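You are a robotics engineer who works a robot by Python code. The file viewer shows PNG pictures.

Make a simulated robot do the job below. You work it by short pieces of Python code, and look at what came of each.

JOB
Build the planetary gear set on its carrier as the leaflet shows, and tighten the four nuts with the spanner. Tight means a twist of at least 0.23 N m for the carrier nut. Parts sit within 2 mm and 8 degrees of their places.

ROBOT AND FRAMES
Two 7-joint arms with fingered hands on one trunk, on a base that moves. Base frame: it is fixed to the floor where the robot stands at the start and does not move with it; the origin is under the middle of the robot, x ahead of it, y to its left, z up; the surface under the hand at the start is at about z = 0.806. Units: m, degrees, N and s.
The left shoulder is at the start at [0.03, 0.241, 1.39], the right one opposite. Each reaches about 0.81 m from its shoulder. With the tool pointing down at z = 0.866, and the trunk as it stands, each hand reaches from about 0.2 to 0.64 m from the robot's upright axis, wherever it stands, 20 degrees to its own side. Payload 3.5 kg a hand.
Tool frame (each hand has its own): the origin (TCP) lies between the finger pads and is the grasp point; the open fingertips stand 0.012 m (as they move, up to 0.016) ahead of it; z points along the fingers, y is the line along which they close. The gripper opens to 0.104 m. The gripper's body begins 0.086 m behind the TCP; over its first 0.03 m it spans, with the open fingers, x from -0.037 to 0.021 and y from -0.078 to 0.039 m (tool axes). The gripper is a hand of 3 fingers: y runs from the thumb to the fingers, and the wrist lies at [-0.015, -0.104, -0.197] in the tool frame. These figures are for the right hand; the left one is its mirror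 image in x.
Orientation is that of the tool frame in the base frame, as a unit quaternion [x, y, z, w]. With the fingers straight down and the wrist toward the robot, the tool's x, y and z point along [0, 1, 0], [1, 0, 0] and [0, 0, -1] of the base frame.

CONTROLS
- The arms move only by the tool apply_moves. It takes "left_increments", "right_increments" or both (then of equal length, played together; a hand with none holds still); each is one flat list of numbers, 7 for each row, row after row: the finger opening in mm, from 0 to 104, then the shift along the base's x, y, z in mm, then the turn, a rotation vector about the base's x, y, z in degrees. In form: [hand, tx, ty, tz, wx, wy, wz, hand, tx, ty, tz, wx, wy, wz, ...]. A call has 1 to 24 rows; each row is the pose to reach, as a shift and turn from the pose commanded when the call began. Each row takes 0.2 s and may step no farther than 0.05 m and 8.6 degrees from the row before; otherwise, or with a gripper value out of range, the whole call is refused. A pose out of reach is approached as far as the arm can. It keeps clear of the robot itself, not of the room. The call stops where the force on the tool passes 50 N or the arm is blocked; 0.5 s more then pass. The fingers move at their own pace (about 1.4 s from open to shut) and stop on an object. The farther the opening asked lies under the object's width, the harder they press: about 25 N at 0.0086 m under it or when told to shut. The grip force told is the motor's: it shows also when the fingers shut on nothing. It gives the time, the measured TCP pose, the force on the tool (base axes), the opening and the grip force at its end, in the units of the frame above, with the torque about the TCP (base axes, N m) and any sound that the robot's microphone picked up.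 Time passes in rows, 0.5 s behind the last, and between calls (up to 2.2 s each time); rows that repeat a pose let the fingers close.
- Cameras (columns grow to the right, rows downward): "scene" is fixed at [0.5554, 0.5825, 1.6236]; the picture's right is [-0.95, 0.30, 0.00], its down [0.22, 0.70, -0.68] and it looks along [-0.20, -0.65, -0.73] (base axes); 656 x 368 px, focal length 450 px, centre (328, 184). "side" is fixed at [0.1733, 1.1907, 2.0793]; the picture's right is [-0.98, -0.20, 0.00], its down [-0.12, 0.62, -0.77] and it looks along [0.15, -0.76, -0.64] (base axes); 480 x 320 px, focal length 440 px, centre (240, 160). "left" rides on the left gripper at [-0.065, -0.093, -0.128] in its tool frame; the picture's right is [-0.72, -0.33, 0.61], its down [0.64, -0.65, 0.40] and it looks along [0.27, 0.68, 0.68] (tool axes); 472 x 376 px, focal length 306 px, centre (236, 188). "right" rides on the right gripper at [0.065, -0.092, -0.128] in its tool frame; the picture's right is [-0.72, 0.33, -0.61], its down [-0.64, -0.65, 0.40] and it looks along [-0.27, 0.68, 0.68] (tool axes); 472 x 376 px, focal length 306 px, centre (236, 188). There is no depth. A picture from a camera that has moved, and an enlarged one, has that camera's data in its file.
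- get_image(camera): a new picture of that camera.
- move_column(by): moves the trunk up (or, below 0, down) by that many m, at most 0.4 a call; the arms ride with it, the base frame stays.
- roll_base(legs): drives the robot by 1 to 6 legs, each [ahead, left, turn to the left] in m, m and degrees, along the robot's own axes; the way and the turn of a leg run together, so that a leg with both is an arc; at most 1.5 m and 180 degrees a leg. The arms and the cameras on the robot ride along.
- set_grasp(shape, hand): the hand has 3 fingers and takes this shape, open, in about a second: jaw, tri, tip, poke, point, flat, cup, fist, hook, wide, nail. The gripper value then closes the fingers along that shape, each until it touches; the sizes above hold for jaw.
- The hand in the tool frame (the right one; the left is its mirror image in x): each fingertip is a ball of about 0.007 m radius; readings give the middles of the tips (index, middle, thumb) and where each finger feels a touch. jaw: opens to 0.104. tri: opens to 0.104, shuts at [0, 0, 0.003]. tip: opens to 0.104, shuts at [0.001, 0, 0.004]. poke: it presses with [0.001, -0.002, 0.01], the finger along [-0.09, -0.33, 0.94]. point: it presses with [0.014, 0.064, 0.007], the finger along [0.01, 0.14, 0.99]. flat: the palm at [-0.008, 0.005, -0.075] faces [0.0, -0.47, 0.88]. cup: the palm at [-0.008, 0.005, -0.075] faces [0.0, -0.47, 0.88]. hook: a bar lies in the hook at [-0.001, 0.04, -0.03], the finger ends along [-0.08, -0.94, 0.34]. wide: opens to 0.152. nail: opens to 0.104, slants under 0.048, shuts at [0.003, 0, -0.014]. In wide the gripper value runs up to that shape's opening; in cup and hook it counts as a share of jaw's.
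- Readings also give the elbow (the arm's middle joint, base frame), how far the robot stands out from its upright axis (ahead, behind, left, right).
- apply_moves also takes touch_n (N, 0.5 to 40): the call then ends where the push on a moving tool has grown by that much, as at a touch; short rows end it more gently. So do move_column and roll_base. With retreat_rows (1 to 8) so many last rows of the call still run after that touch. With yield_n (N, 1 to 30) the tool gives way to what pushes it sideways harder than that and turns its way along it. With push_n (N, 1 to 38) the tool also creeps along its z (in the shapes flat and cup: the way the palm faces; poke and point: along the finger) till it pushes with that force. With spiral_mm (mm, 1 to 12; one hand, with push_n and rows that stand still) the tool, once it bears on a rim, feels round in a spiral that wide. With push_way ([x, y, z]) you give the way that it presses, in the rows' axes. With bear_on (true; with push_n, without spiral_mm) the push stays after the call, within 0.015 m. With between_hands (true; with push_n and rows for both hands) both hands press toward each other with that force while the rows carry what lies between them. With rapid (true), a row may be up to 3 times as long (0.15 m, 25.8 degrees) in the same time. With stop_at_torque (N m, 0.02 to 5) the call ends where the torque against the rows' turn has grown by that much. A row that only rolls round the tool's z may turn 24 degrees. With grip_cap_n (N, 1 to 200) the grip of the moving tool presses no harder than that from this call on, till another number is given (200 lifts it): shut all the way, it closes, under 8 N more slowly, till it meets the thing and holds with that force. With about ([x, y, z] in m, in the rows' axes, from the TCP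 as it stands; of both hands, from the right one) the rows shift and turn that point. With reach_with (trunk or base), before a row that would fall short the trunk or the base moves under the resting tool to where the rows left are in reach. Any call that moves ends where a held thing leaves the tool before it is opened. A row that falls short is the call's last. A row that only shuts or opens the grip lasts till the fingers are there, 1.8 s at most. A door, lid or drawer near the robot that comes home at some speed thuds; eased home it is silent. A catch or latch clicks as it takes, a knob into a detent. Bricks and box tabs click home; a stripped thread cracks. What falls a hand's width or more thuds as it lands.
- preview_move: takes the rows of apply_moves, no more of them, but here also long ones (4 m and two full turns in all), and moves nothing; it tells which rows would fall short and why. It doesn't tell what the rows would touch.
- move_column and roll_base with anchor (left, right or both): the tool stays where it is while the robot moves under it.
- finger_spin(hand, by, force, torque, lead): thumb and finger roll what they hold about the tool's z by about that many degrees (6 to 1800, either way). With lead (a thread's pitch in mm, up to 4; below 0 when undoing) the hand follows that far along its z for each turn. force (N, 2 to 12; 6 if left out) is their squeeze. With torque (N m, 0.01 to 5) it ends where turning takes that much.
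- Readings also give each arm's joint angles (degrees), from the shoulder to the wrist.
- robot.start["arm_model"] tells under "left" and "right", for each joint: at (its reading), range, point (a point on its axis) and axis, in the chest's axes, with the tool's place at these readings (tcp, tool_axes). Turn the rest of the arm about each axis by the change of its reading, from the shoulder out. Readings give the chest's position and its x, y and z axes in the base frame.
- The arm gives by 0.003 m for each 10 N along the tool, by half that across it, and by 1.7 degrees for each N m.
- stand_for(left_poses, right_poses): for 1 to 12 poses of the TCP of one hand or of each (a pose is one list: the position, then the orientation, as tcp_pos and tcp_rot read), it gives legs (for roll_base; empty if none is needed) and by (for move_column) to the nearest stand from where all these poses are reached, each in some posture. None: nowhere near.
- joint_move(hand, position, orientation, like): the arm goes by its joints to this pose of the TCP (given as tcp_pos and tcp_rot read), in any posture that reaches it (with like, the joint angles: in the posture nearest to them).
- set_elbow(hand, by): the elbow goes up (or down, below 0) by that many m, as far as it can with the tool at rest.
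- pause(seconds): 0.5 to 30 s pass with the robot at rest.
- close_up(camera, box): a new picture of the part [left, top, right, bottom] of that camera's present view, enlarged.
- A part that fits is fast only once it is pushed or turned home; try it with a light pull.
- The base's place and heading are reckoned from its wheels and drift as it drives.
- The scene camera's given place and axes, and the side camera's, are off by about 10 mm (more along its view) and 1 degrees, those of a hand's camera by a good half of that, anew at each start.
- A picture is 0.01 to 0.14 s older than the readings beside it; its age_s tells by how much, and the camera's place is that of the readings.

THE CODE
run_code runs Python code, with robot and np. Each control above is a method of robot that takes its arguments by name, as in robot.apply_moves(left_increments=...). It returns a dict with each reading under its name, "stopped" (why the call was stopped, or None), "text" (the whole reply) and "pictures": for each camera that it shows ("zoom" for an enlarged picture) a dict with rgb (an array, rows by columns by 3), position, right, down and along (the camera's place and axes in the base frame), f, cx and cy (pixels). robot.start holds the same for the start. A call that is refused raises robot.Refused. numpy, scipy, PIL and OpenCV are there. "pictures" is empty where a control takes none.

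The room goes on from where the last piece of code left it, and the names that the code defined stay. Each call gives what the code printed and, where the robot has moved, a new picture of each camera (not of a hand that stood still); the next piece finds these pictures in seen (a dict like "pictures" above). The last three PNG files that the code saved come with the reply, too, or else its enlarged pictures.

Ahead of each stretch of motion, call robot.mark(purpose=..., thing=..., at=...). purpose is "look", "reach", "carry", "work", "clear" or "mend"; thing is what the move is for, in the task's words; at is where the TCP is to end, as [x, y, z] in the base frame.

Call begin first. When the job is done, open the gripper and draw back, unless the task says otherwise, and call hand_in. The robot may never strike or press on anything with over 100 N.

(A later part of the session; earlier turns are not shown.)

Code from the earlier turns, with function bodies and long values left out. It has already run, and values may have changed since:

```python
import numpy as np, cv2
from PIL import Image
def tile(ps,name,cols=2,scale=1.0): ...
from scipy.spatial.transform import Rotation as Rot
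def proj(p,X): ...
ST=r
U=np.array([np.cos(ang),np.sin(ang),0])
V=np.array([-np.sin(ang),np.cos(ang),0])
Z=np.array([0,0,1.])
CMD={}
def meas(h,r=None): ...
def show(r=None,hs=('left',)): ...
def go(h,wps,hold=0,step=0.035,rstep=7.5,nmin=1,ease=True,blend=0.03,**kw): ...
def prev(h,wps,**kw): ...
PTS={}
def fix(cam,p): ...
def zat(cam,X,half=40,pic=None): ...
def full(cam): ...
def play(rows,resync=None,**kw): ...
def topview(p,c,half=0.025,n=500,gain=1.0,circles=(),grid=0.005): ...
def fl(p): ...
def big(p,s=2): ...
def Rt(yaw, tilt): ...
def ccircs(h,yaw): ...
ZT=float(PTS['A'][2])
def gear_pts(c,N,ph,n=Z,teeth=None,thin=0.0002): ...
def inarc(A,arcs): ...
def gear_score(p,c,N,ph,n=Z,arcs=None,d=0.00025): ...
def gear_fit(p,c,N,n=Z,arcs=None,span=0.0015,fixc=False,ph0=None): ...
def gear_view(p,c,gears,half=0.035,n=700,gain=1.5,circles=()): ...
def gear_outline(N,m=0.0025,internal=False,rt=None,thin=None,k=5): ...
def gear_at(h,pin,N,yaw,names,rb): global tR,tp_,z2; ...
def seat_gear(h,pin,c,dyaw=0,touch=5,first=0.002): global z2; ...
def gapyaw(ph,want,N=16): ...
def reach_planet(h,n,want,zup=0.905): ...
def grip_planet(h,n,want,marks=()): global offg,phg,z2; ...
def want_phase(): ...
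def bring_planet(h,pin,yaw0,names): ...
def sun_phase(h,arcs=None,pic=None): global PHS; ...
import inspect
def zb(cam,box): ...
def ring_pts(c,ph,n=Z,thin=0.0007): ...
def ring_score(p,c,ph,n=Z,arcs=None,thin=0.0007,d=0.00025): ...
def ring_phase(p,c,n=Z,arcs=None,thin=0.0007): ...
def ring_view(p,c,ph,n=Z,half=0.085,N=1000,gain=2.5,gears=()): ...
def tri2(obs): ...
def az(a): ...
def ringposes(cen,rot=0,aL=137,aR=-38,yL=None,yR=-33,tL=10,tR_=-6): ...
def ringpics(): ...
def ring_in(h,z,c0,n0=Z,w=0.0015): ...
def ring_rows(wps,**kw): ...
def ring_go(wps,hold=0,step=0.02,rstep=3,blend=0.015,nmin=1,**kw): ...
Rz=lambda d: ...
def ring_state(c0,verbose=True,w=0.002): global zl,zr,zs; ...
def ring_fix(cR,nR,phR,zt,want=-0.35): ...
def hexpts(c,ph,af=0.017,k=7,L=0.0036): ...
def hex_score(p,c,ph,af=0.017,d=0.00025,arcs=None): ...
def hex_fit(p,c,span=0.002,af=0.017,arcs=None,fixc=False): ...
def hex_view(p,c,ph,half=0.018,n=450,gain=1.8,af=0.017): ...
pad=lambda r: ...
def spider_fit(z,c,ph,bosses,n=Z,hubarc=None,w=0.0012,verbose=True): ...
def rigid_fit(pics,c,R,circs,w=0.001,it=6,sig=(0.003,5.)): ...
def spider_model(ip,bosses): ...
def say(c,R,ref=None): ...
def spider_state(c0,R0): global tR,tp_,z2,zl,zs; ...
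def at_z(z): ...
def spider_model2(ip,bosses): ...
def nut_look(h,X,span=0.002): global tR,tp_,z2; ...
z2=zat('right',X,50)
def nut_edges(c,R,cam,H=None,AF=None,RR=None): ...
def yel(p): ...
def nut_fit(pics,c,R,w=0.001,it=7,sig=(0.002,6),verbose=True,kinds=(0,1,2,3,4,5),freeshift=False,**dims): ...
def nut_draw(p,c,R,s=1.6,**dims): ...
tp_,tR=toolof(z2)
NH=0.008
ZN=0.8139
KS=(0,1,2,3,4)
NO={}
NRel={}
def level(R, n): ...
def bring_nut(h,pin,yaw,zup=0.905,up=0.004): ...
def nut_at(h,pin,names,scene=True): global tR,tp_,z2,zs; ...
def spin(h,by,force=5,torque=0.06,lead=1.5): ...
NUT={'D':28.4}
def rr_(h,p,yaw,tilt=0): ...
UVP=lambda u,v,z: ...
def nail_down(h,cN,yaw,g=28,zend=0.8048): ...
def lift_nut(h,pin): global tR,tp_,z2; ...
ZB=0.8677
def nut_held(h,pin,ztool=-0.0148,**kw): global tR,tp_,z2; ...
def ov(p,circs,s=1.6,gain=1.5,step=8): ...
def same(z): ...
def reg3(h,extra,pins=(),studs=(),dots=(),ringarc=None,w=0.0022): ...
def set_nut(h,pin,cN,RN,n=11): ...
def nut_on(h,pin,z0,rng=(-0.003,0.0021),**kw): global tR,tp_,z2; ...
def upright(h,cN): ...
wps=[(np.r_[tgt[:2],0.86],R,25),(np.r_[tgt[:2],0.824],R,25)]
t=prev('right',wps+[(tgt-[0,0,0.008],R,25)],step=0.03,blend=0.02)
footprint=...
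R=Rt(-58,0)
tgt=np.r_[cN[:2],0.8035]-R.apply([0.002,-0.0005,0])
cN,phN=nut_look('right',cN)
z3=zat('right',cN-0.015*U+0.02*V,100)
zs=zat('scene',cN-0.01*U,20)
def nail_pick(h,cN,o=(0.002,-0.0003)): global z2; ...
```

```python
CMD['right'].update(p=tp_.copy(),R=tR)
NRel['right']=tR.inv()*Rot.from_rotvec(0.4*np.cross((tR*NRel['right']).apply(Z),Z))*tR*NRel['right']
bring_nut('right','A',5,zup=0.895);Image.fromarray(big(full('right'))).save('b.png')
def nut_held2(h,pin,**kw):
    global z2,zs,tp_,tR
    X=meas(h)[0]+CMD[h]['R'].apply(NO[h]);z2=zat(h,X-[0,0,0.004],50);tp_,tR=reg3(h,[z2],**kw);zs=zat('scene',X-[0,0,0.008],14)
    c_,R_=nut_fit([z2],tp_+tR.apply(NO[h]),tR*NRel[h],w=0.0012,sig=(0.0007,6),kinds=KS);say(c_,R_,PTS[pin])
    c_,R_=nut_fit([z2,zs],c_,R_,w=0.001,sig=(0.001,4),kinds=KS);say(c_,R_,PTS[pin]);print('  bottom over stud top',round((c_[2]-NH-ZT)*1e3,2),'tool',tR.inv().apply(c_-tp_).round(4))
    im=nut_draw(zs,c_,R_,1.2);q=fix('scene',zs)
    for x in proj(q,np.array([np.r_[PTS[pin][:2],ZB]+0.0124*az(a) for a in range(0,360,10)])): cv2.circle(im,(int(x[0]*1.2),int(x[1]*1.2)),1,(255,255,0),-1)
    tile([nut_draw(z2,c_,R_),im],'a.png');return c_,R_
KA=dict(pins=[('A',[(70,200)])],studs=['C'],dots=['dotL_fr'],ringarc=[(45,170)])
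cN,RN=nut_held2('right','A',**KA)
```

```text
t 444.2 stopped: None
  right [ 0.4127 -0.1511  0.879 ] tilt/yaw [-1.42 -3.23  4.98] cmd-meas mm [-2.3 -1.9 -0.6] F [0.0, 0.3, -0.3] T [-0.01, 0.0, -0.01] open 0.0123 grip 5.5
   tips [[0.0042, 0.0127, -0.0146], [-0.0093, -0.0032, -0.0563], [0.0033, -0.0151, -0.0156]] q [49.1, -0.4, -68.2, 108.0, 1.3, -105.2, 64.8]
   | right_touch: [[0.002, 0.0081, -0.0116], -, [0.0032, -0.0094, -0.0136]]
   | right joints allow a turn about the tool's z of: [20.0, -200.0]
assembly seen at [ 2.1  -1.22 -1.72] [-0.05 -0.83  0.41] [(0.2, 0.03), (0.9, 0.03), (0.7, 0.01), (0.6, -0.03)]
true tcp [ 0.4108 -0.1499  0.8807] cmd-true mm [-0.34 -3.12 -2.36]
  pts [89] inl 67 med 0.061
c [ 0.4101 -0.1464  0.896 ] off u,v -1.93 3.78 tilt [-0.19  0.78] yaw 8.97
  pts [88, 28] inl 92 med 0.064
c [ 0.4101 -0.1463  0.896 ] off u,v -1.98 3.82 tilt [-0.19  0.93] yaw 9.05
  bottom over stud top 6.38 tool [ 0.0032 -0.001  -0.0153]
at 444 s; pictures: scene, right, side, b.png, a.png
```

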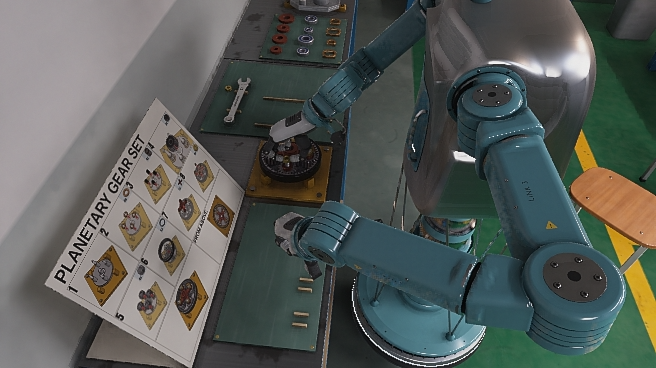

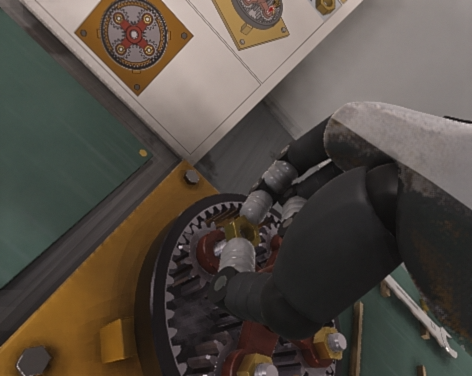

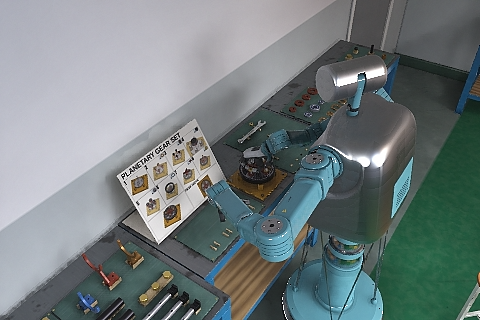

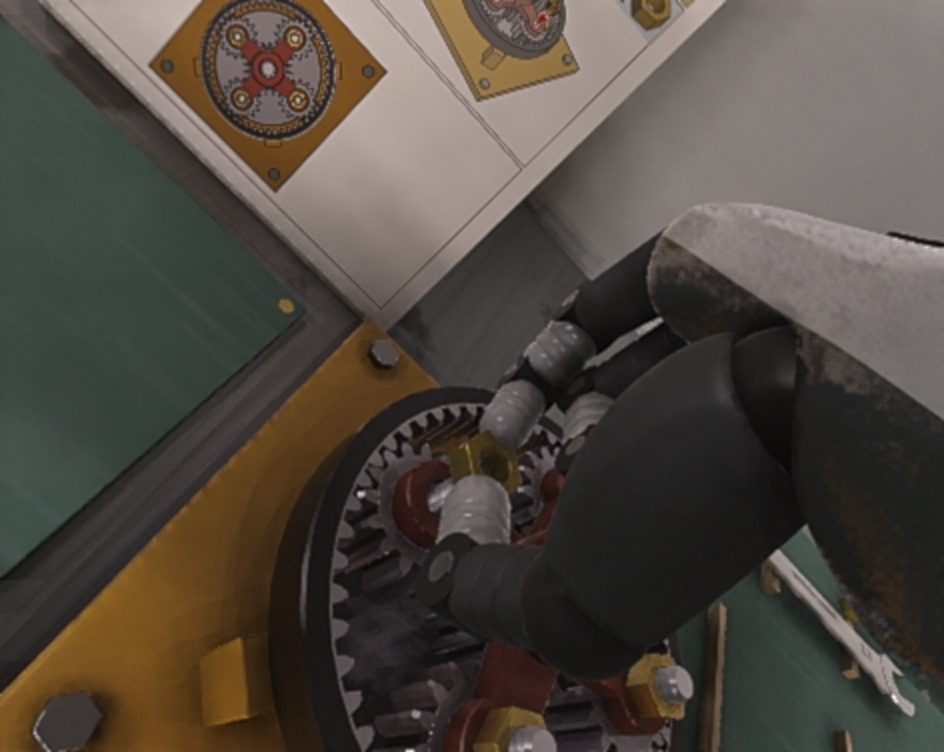

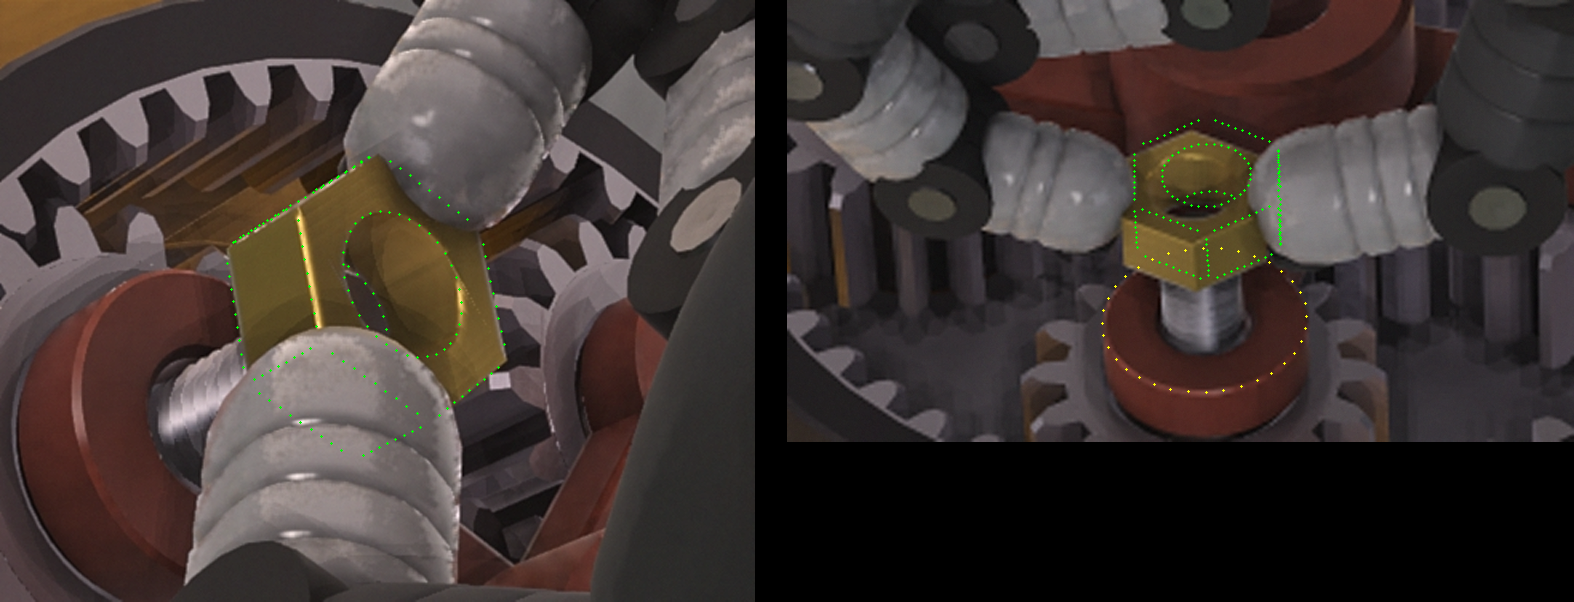

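```python
src=inspect.getsource(reg3).replace('sig=(0.0012,0.25)','sig=(0.0008,0.04)');exec(src)
def nut_held2(h,pin,**kw):
    global z2,zs,tp_,tR
    X=meas(h)[0]+CMD[h]['R'].apply(NO[h]);z2=zat(h,X-[0,0,0.004],50);tp_,tR=reg3(h,[z2],**kw);zs=zat('scene',X-[0,0,0.008],14)
    c1,R1=nut_fit([z2],tp_+tR.apply(NO[h]),tR*NRel[h],w=0.0012,sig=(0.0007,6),kinds=KS);say(c1,R1,PTS[pin])
    q=fix('scene',zs);x=R1.apply(U);y_=np.degrees(np.arctan2(x@V,x@U))
    best=max((hex_score(zs,c1+a*q['right']+b*q['down'],y_,d=0.0004),a,b) for a in np.arange(-0.0025,0.0026,0.00025) for b in np.arange(-0.0025,0.0026,0.00025))
    c2,R2=nut_fit([zs],c1+best[1]*q['right']+best[2]*q['down'],R1,w=0.0007,sig=(0.0007,1),kinds=KS)
    c_,e=tri2([(z2,*proj(fix(h,z2),c1)[0]),(zs,*proj(q,c2)[0])]);print('crossed, px',e)
    c_,R_=nut_fit([z2,zs],c_,R1,w=0.0007,sig=(0.0005,4),kinds=KS);say(c_,R_,PTS[pin]);print('  bottom over stud top',round((c_[2]-NH-ZT)*1e3,2),'tool',tR.inv().apply(c_-tp_).round(4))
    im=nut_draw(zs,c_,R_,1.2)
    for x in proj(q,np.array([np.r_[PTS[pin][:2],ZB]+0.0124*az(a) for a in range(0,360,10)])): cv2.circle(im,(int(x[0]*1.2),int(x[1]*1.2)),1,(255,255,0),-1)
    im2=nut_draw(z2,c_,R_)
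    for x in proj(fix(h,z2),np.array([np.r_[PTS[pin][:2],ZB]+0.0124*az(a) for a in range(0,360,10)])): cv2.circle(im2,(int(x[0]*1.6),int(x[1]*1.6)),1,(255,255,0),-1)
    tile([im2,im],'a.png');return c_,R_
KA=dict(pins=[('A',[(40,200)])],studs=['D'],dots=['dotL_fr'],ringarc=[(20,150)])
cN,RN=nut_held2('right','A',**KA)
```

```text
assembly seen at [0.32 0.24 1.8 ] [ 0.01  0.   -0.1 ] [(0.7, 0.0), (0.9, 0.02), (0.5, -0.07), (0.6, 0.01)]
true tcp [ 0.4119 -0.1512  0.8774] cmd-true mm [-1.44 -1.84  0.93]
  pts [91] inl 70 med 0.063
c [ 0.4109 -0.1476  0.8927] off u,v -0.75 3.0 tilt [-0.96  0.54] yaw 9.53
  pts [83] inl 76 med 0.031
crossed, px [array([ 2.4, -0.2]), array([1. , 1.8])]
  pts [73, 63] inl 95 med 0.074
c [ 0.4111 -0.1479  0.8925] off u,v -0.39 2.78 tilt [-2.07  0.73] yaw 8.37
  bottom over stud top 2.84 tool [ 0.0029 -0.0008 -0.0151]
at 444 s; pictures: a.png
```

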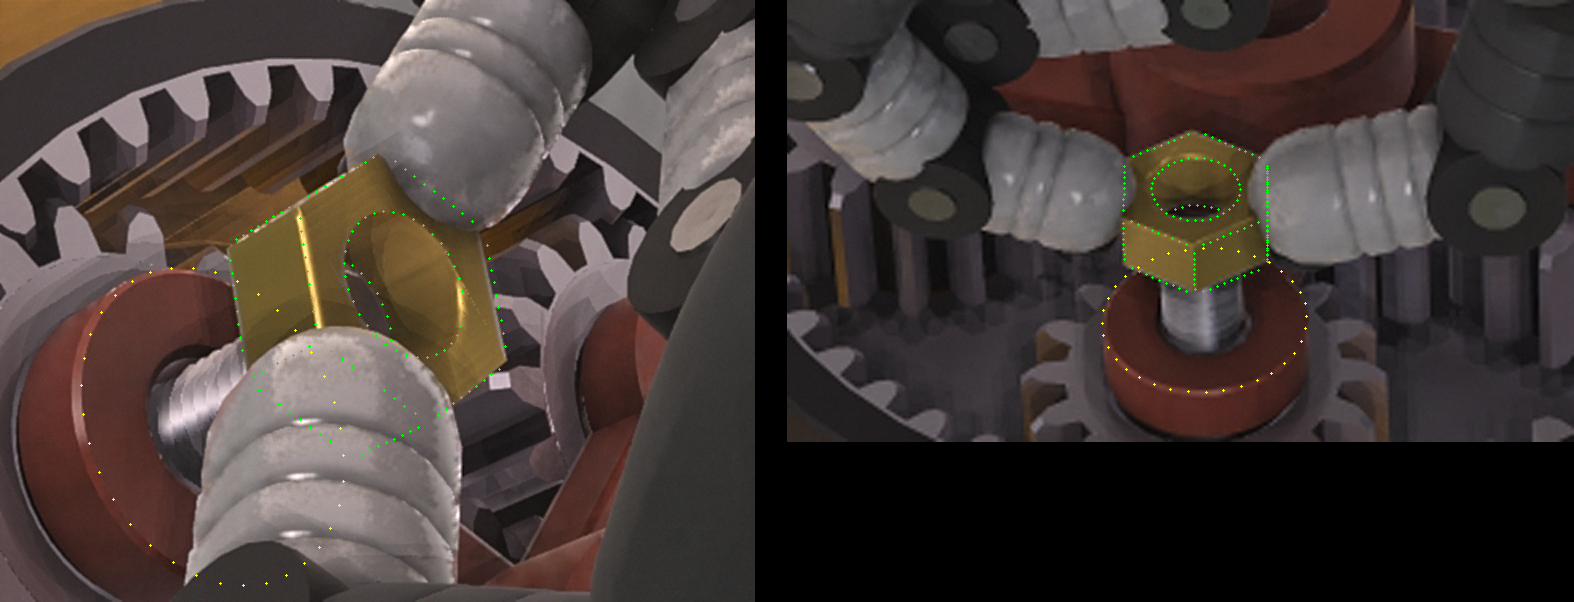

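```python
def set_nut(h,pin,cN,RN,n=11):
    CMD[h].update(p=tp_.copy(),R=tR);NO[h]=tR.inv().apply(cN-tp_);NRel[h]=tR.inv()*RN
    R=level(tR,RN.apply(Z));at=lambda dz:np.r_[PTS[pin][:2],ZT+NH+dz]-R.apply(NO[h]);d0=cN[2]-NH-ZT
    play({h:[(at(max(0.003,d0-0.002)),R,0),(at(0.003),R,0),(at(0.002),R,0),(at(0.0005),R,0)]+[(at(-0.0002),R,0)]*(n-1)},push_n=2,push_way=[0,0,-1]);show(hs=(h,))
set_nut('right','A',cN,RN)
cN,RN=nut_on('right','A',0.880,**KA);zs=zat('scene',cN-[0,0,0.004],14);tile([nut_draw(z2,cN,RN),nut_draw(zs,cN,RN,1.2)],'a.png')
```

```text
t 447.2 stopped: None
  right [ 0.4099 -0.1533  0.8645] tilt/yaw [ 0.04 -2.1   4.93] cmd-meas mm [0. 0. 0.] F [0.7, 0.5, 2.1] T [0.02, -0.06, 0.0] open 0.0124 grip 4.7
   tips [[0.0042, 0.0127, -0.0146], [-0.0093, -0.0032, -0.0563], [0.0033, -0.0151, -0.0156]] q [47.8, 0.5, -67.4, 107.2, 2.3, -103.3, 64.6]
   | left_mean force: [-0.07, -0.02, -0.09]
   | right_mean force: [0.31, 0.1, 0.59]
   | right_touch: [[0.0005, 0.0063, -0.0108], -, [0.0025, -0.0102, -0.015]]
   | right joints allow a turn about the tool's z of: [20.0, -190.0]
assembly seen at [-0.1   0.2   0.71] [ 0.01 -0.16  0.02] [(0.8, -0.01), (1.0, -0.01), (0.5, -0.05), (0.4, 0.11)]
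true tcp [ 0.4108 -0.1536  0.8648] cmd-true mm [-0.91  0.29 -0.26]
  pts [58] inl 51 med 0.025
c [ 0.4102 -0.1507  0.88  ] off u,v -0.08 -0.16 tilt [-1.83 -0.27] yaw 9.72
  top z 0.8799 if on axis 0.88 tool [ 0.0028 -0.001  -0.0153]
at 447 s; pictures: scene, right, side, a.png
```

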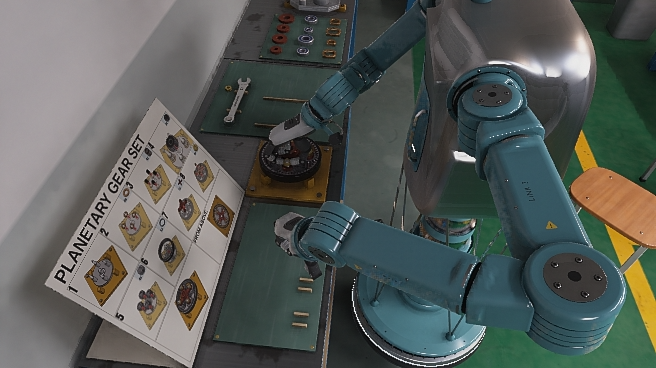

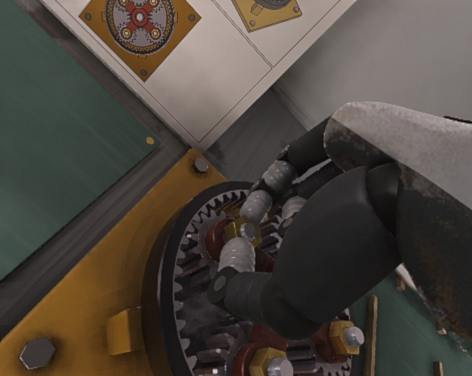

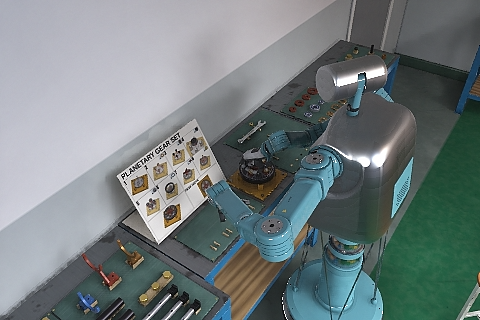

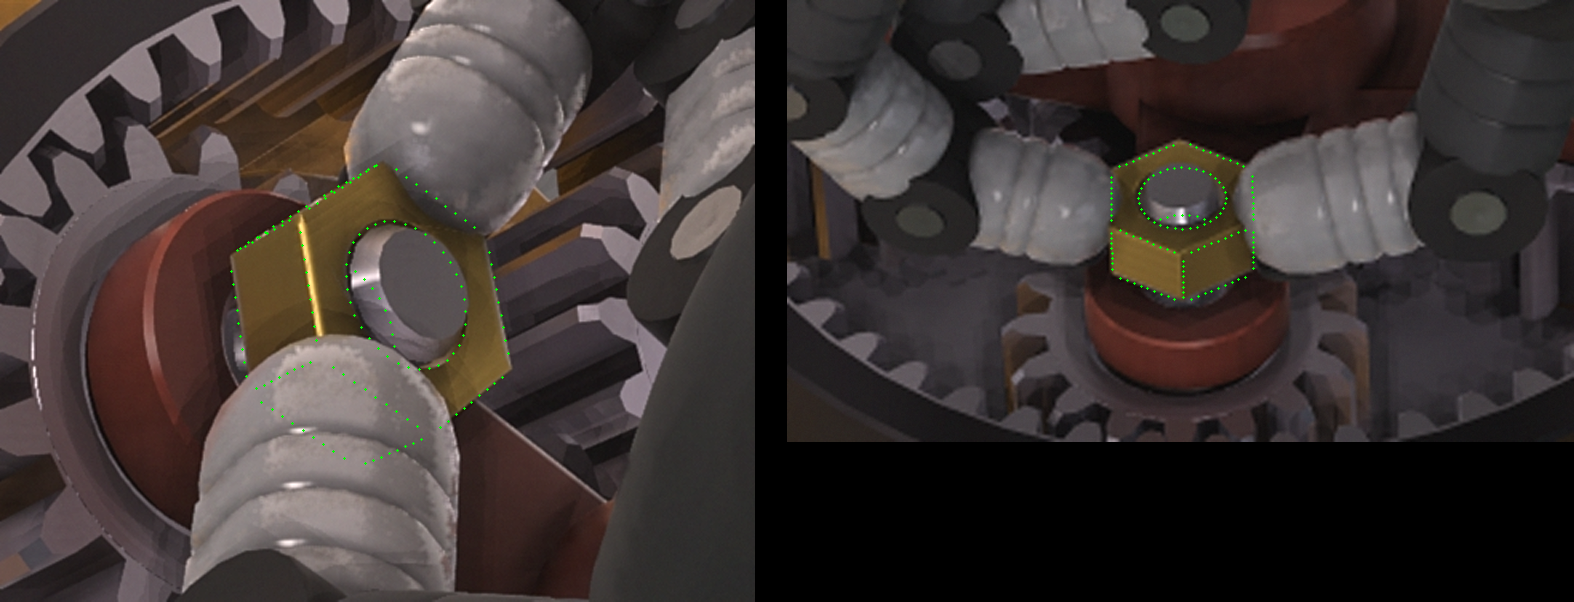

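```python
robot.mark(purpose="work",thing="nut",at=fl(CMD['right']['p']-[0,0,0.004]))
spin('right',1000,torque=0.055)
cN,RN=nut_on('right','A',0.8775,rng=(-0.0025,0.003),**KA);zs=zat('scene',cN-[0,0,0.004],14);tile([nut_draw(z2,cN,RN),nut_draw(zs,cN,RN,1.2)],'a.png')
```

```text
t 506.5 stopped: None
  right [ 0.4111 -0.1527  0.8614] tilt/yaw [ 0.04 -2.1   4.93] cmd-meas mm [0. 0. 0.] F [-0.6, 0.5, 0.6] T [-0.01, 0.01, 0.01] open 0.0201 grip 0.2
   tips [[0.0082, 0.0174, -0.014], [-0.0088, -0.0029, -0.0488], [-0.0005, -0.0185, -0.0146]] q [47.5, 0.7, -67.6, 107.0, 2.1, -102.9, 64.8]
   | fingers rolled: 996.0
   | strokes: 30
assembly seen at [0.18 0.59 0.85] [-0.06 -0.07  0.01] [(0.7, -0.01), (1.0, -0.01), (0.6, -0.03), (0.3, 0.04)]
true tcp [ 0.4104 -0.1536  0.8614] cmd-true mm [ 0.67  0.9  -0.04]
  pts [75] inl 57 med 0.03
c [ 0.4103 -0.1506  0.8759] off u,v -0.02 -0.04 tilt [-1.46  1.03] yaw 12.06
  top z 0.8763 if on axis 0.8759 tool [ 0.003  -0.0007 -0.0145]
at 507 s; pictures: scene, right, side, a.png
```

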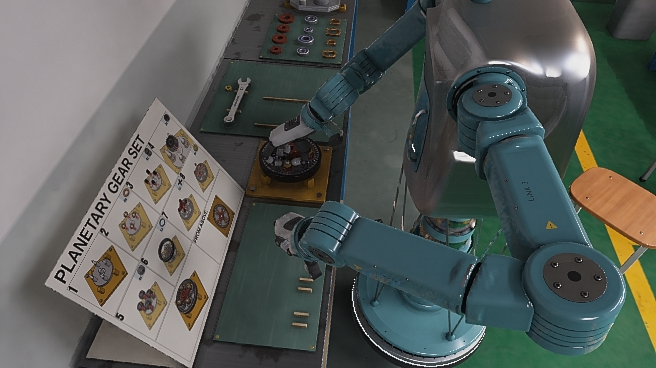

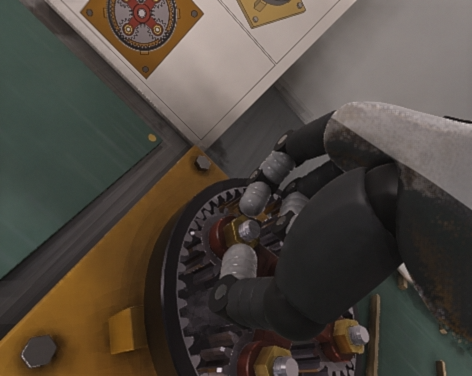

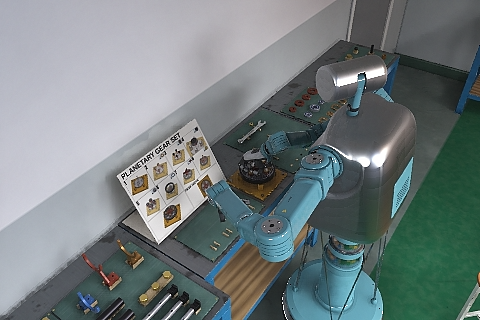

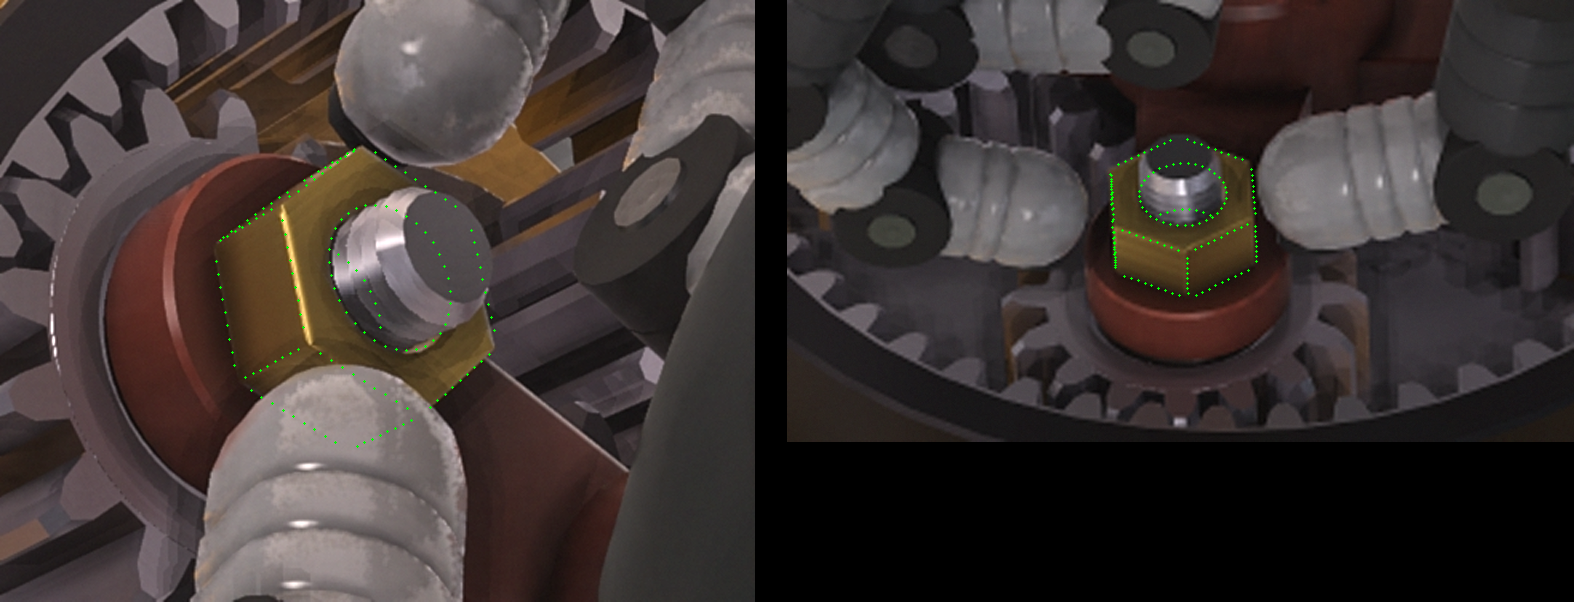

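```python
spin('right',240,torque=0.055)
cN,RN=nut_on('right','A',0.876,rng=(-0.001,0.0012),**KA);zs=zat('scene',cN-[0,0,0.004],14);tile([nut_draw(z2,cN,RN),nut_draw(zs,cN,RN,1.2)],'a.png')
```

```text
t 532.9 stopped: None
  right [ 0.4092 -0.1532  0.8636] tilt/yaw [ 0.24 -1.99  5.09] cmd-meas mm [0. 0. 0.] F [0.3, 0.0, -0.6] T [-0.02, 0.01, 0.0] open 0.0191 grip 0.1
   tips [[0.0086, 0.0171, -0.0132], [-0.0093, -0.0037, -0.0482], [-0.0024, -0.0167, -0.0143]] q [47.5, 0.7, -67.3, 107.2, 2.4, -103.0, 64.5]
   | left_mean force: [-0.01, -0.05, 0.19]
   | right_mean force: [-0.12, -0.67, 0.12]
   | fingers rolled: 238.0
   | strokes: 12
assembly seen at [-0.7   0.29  1.11] [-0.01 -0.01  0.03] [(0.8, -0.01), (1.0, -0.02), (0.6, -0.03), (0.5, 0.03)]
true tcp [ 0.4102 -0.1537  0.863 ] cmd-true mm [-0.96  0.53  0.55]
  pts [61] inl 52 med 0.038
c [ 0.4103 -0.1507  0.8758] off u,v -0.03 -0.07 tilt [-1.42  1.48] yaw 65.34
  top z 0.8757 if on axis 0.8758 tool [ 0.0032 -0.0005 -0.0127]
at 533 s; pictures: scene, side, a.png
```

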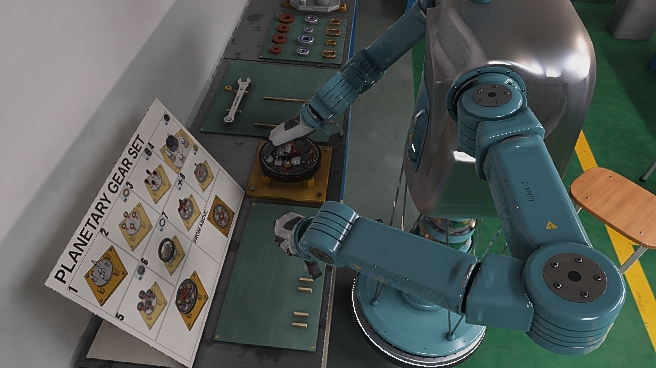

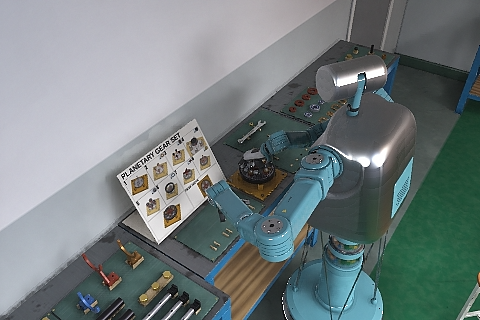

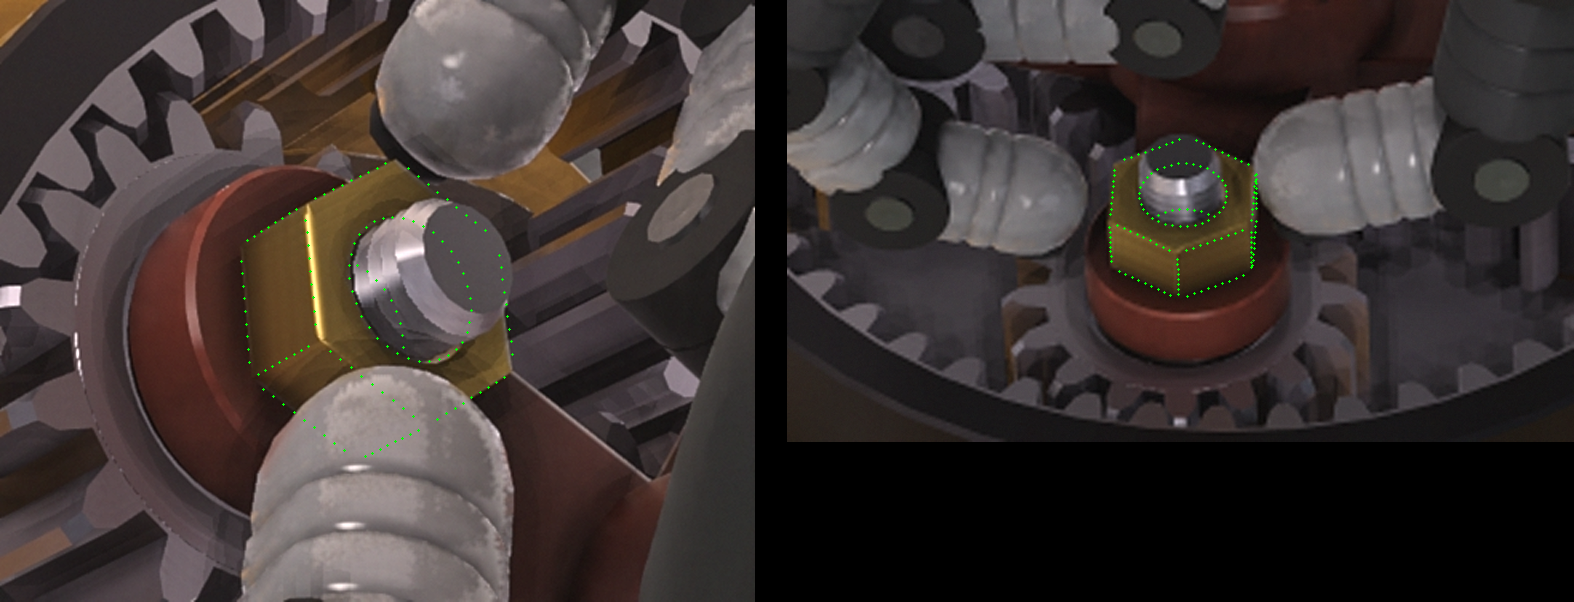

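```python
NUT['A']=5.3;CMD['right'].update(p=tp_.copy(),R=tR)
R=Rt(-66,0);tgt=np.r_[PTS['n3'][:2],0.8048]-R.apply([0.002,-0.0005,0]);robot.mark(purpose="reach",thing="nut",at=fl(tgt-[0,0,0.006]))
p0=CMD['right']['p'];wps=[(p0+[0,0,0.006],None,27),(np.r_[p0[:2],0.893],None,27),(np.r_[(p0+(tgt-p0)*0.3)[:2],0.895],Rt(-10,0),27),(np.r_[tgt[:2],0.86],R,27),(np.r_[tgt[:2],0.824],R,27)]
t=prev('right',wps+[(tgt-[0,0,0.008],R,27)],step=0.04,blend=0.02)
if 'every row' in t:
    go('right',wps,step=0.04,blend=0.02);show(hs=('right',))
    cN,phN=nut_look('right',np.r_[PTS['n3'][:2],ZN]);z3=full('right');z3['position']=z2['position'].copy()
    Image.fromarray(footprint(z3,cN,R,0.8139,0.027)).save('a.png')
```

```text
preview: every row is in reach
right fingertips at the last pose, as now bent (base frame): [[0.491, -0.587, 0.81], [0.473, -0.566, 0.846], [0.48, -0.553, 0.812]]
t 536.1 stopped: None
  right [ 0.4827 -0.5707  0.8254] tilt/yaw [ -0.14  -0.31 -66.21] cmd-meas mm [-0.6  0.6 -1.4] F [-0.2, -0.4, 0.2] T [-0.02, 0.01, -0.05] open 0.028 grip 0.2
   tips [[0.0019, 0.0209, -0.0142], [-0.0095, -0.0039, -0.0476], [0.002, -0.0221, -0.0152]] q [66.1, 9.2, -39.8, 43.8, 0.3, -88.3, 85.1]
   | right joints allow a turn about the tool's z of: [10.0, -120.0]
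nut [ 0.4843 -0.5707  0.8139] moved [ 0.2 -1.1  0. ] ph 51.4 19.4 in tool [ 0.002  -0.0004  0.0117]
at 536 s; pictures: scene, right, side, a.png
```

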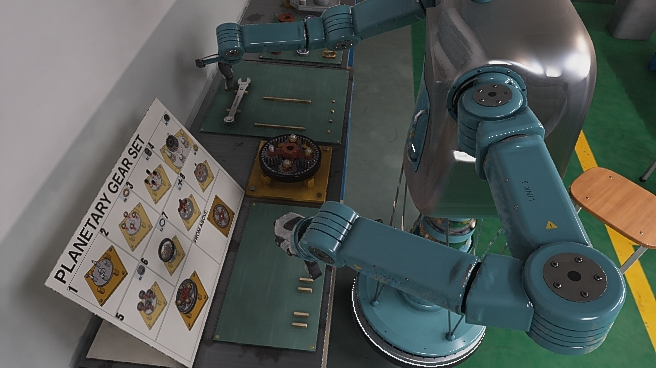

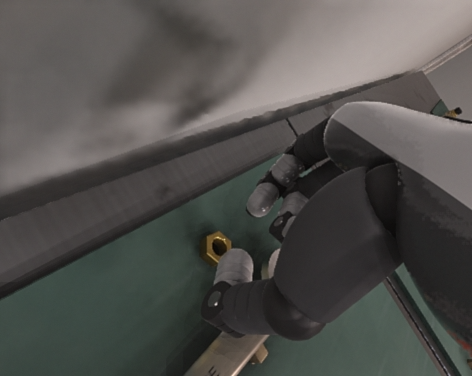

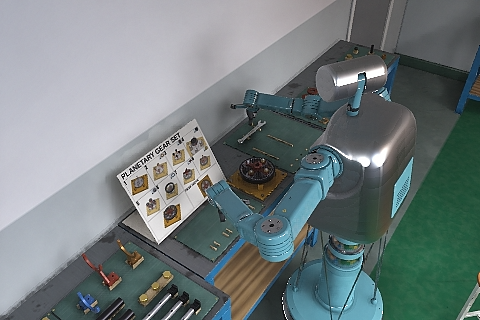

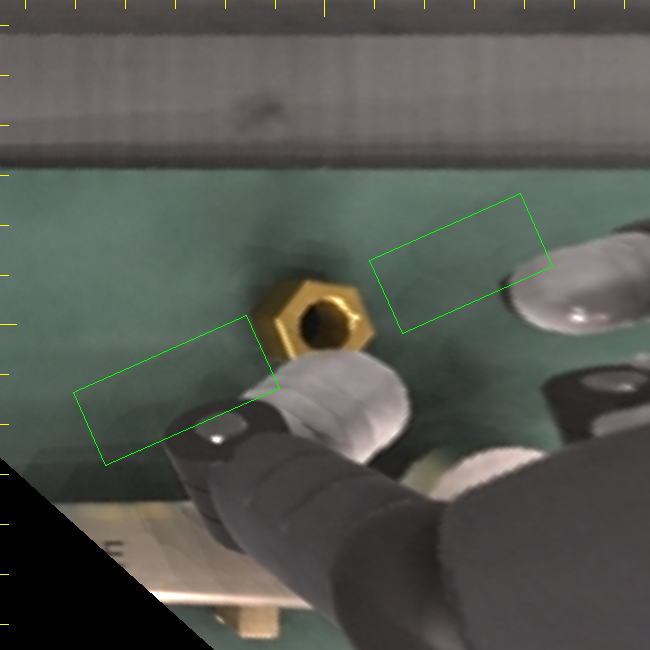

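```python
CMD['right'].update(p=tp_.copy(),R=tR);R=Rt(-67,0);tgt=np.r_[cN[:2],0.8035]-R.apply([0.002,-0.0005,0])
play({'right':[(np.r_[tgt[:2],z_],R,27) for z_ in(0.822,0.817,0.812,0.8075,0.8045,0.8035)]},touch_n=2.5);show(hs=('right',))
if not ST['stopped']:
    cN,phN=nut_look('right',cN);o_=tR.inv().apply(cN-tp_)
    if np.linalg.norm(o_[:2]-[0.002,-0.0003])<0.003:
        nail_pick('right',cN)
        if 0.009<ST['right_opening']<0.019: lift_nut('right','B')
```

```text
t 537.6 stopped: None
  right [ 0.483  -0.5701  0.8037] tilt/yaw [ -0.09  -0.21 -66.67] cmd-meas mm [-0.7 -1.  -0.2] F [0.7, -0.3, 0.0] T [-0.01, 0.01, 0.0] open 0.028 grip 0.1
   tips [[0.0019, 0.0209, -0.0142], [-0.0095, -0.0039, -0.0476], [0.002, -0.0221, -0.0152]] q [65.9, 7.5, -40.1, 38.4, -0.6, -84.1, 86.8]
   | right joints allow a turn about the tool's z of: [0.0, -110.0]
nut [ 0.4833 -0.5704  0.8139] moved [-1.   0.3  0. ] ph 55.3 20.8 in tool [ 0.0008  0.0002 -0.0104]
t 538.5 stopped: None
  right [ 0.4812 -0.5709  0.7986] tilt/yaw [  0.12  -0.3  -66.9 ] cmd-meas mm [0. 0. 0.] F [-0.3, -0.4, 4.6] T [-0.01, -0.01, -0.04] open 0.0283 grip 0.0
   tips [[0.0019, 0.0209, -0.0142], [-0.0095, -0.0039, -0.0476], [0.002, -0.0221, -0.0152]] q [65.6, 7.4, -40.1, 37.9, -0.8, -83.4, 87.0]
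   | left_mean force: [-0.36, 0.01, 0.15]
   | right_mean force: [-0.03, 0.12, 2.1]
   | right_touch: [[0.006, 0.0159, -0.0065], -, [0.0, -0.0231, -0.0068]]
   | right joints allow a turn about the tool's z of: [0.0, -110.0]
t 539.4 stopped: None
  right [ 0.4822 -0.5705  0.7989] tilt/yaw [  0.12  -0.3  -66.9 ] cmd-meas mm [0. 0. 0.] F [-0.3, -0.5, 4.1] T [0.02, -0.02, -0.01] open 0.0145 grip 4.5
   tips [[0.0027, 0.0135, -0.0137], [-0.0095, -0.0039, -0.0476], [0.0011, -0.0156, -0.0153]] q [65.7, 7.5, -40.0, 38.0, -0.7, -83.5, 86.9]
   | left_mean force: [-0.03, 0.3, 0.24]
   | right_mean force: [0.19, -0.22, 3.33]
   | right_touch: [[0.0049, 0.0091, -0.0097], -, [0.0023, -0.0124, -0.0115]]
   | right joints allow a turn about the tool's z of: [0.0, -110.0]
t 540.6 stopped: None
  right [ 0.4809 -0.5706  0.8227] tilt/yaw [  0.01  -0.26 -66.9 ] cmd-meas mm [1.3 0.1 2.2] F [0.3, -0.6, -0.4] T [-0.03, -0.04, -0.02] open 0.0116 grip 4.7
   tips [[0.0031, 0.0127, -0.0127], [-0.0087, -0.0032, -0.0565], [0.0038, -0.0144, -0.0151]] q [65.7, 9.1, -39.3, 44.1, -0.4, -88.6, 85.4]
   | right_touch: [[0.0026, 0.0069, -0.0114], -, [0.0019, -0.0101, -0.013]]
   | right joints allow a turn about the tool's z of: [10.0, -120.0]
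  pts [80] inl 67 med 0.041
c [ 0.4824 -0.5706  0.8369] off u,v 0.64 0.7 tilt [ 0.78 -0.93] yaw -69.66
tool [ 0.0029 -0.0009 -0.0147]
at 541 s; pictures: scene, right, side, a.png, b.png
```

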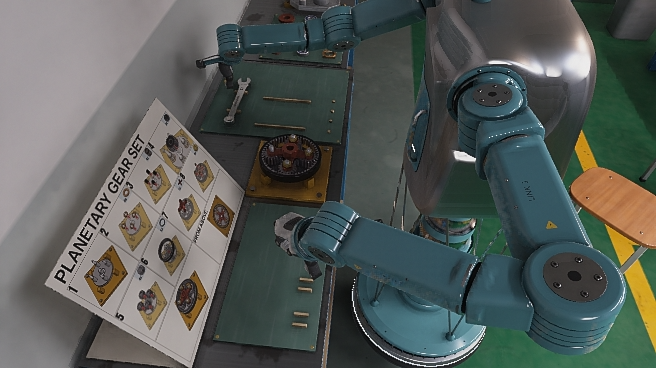

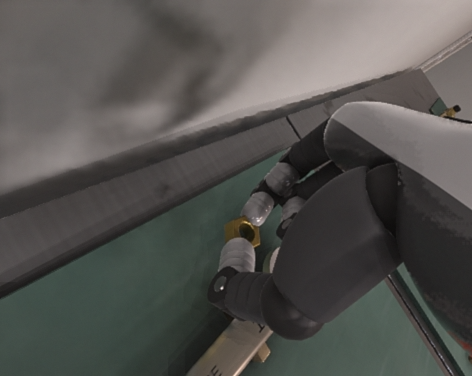

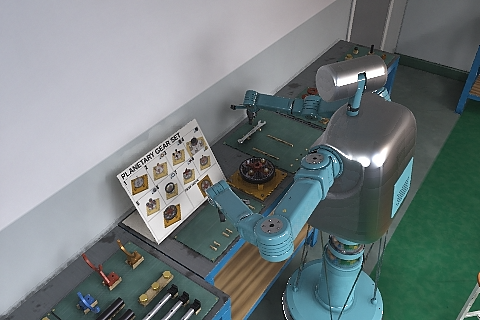

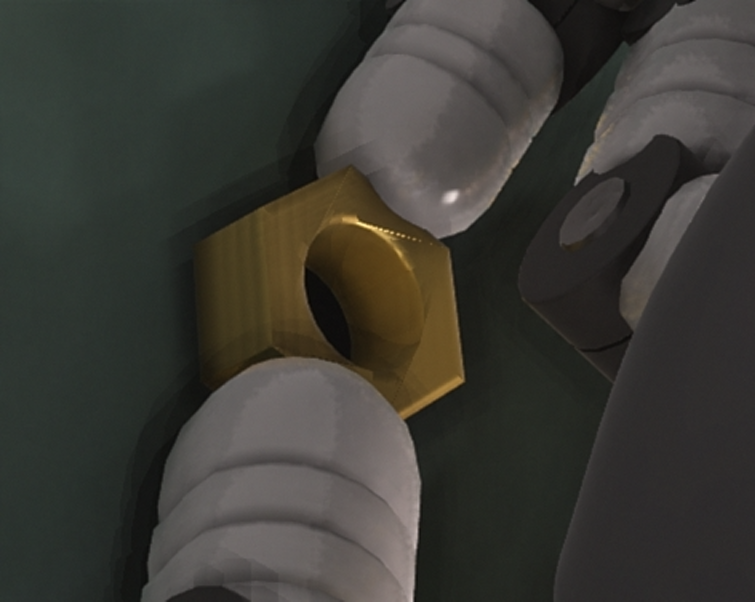

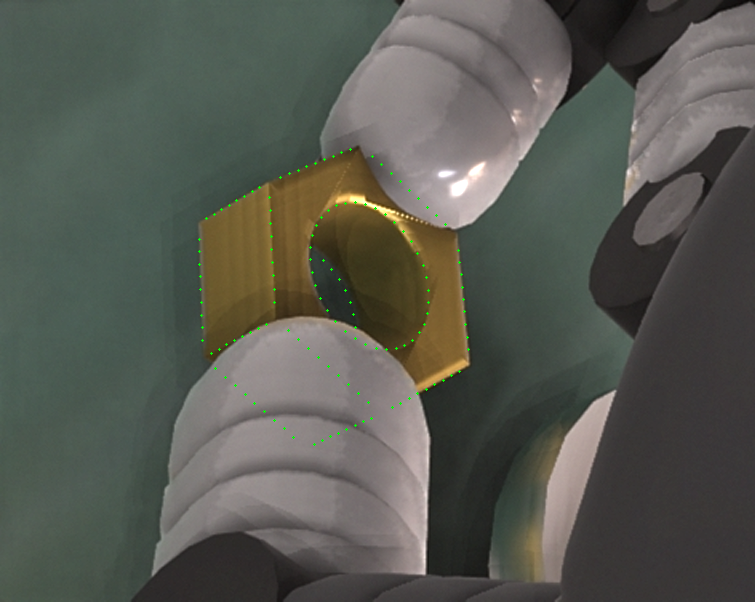

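```python
CMD['right'].update(p=tp_.copy(),R=tR)
bring_nut('right','B',70,zup=0.895);Image.fromarray(big(full('right'))).save('b.png')
KB=dict(pins=[('B',[(90,250)])],studs=['A','C'],dots=['dotL_fr'],ringarc=[(60,250)])
cN,RN=nut_held2('right','B',**KB)
```

```text
t 545.3 stopped: None
  right [ 0.4373 -0.2097  0.8804] tilt/yaw [-0.26 -1.02 69.96] cmd-meas mm [-1.1 -1.3 -1.5] F [0.6, -1.2, -0.3] T [0.04, 0.01, -0.01] open 0.0117 grip 5.0
   tips [[0.0031, 0.0127, -0.0127], [-0.0085, -0.0027, -0.0577], [0.0024, -0.0149, -0.0151]] q [57.1, 16.8, -55.3, 97.5, 57.0, -72.9, -9.0]
   | right_touch: [[0.0007, 0.0078, -0.0115], -, [0.0007, -0.0085, -0.0122]]
   | right joints allow a turn about the tool's z of: [90.0, -100.0]
assembly seen at [0.05 0.62 1.56] [ 0.05  0.05 -0.12] [(0.9, -0.01), (1.0, -0.02), (0.8, 0.02), (0.2, 0.19), (0.3, -0.01)]
true tcp [ 0.4371 -0.2102  0.8801] cmd-true mm [-0.89 -0.75 -1.19]
  pts [78] inl 61 med 0.036
c [ 0.4345 -0.209   0.8948] off u,v 0.69 1.39 tilt [-0.32  0.83] yaw 70.25
  pts [72] inl 67 med 0.023
crossed, px [array([1.6, 0.5]), array([1.4, 0.8])]
  pts [74, 49] inl 90 med 0.046
c [ 0.4344 -0.2091  0.8949] off u,v 0.58 1.27 tilt [-0.39  0.5 ] yaw 70.46
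  bottom over stud top 5.32 tool [ 0.0028 -0.0008 -0.0148]
at 545 s; pictures: scene, right, side, b.png, a.png
```

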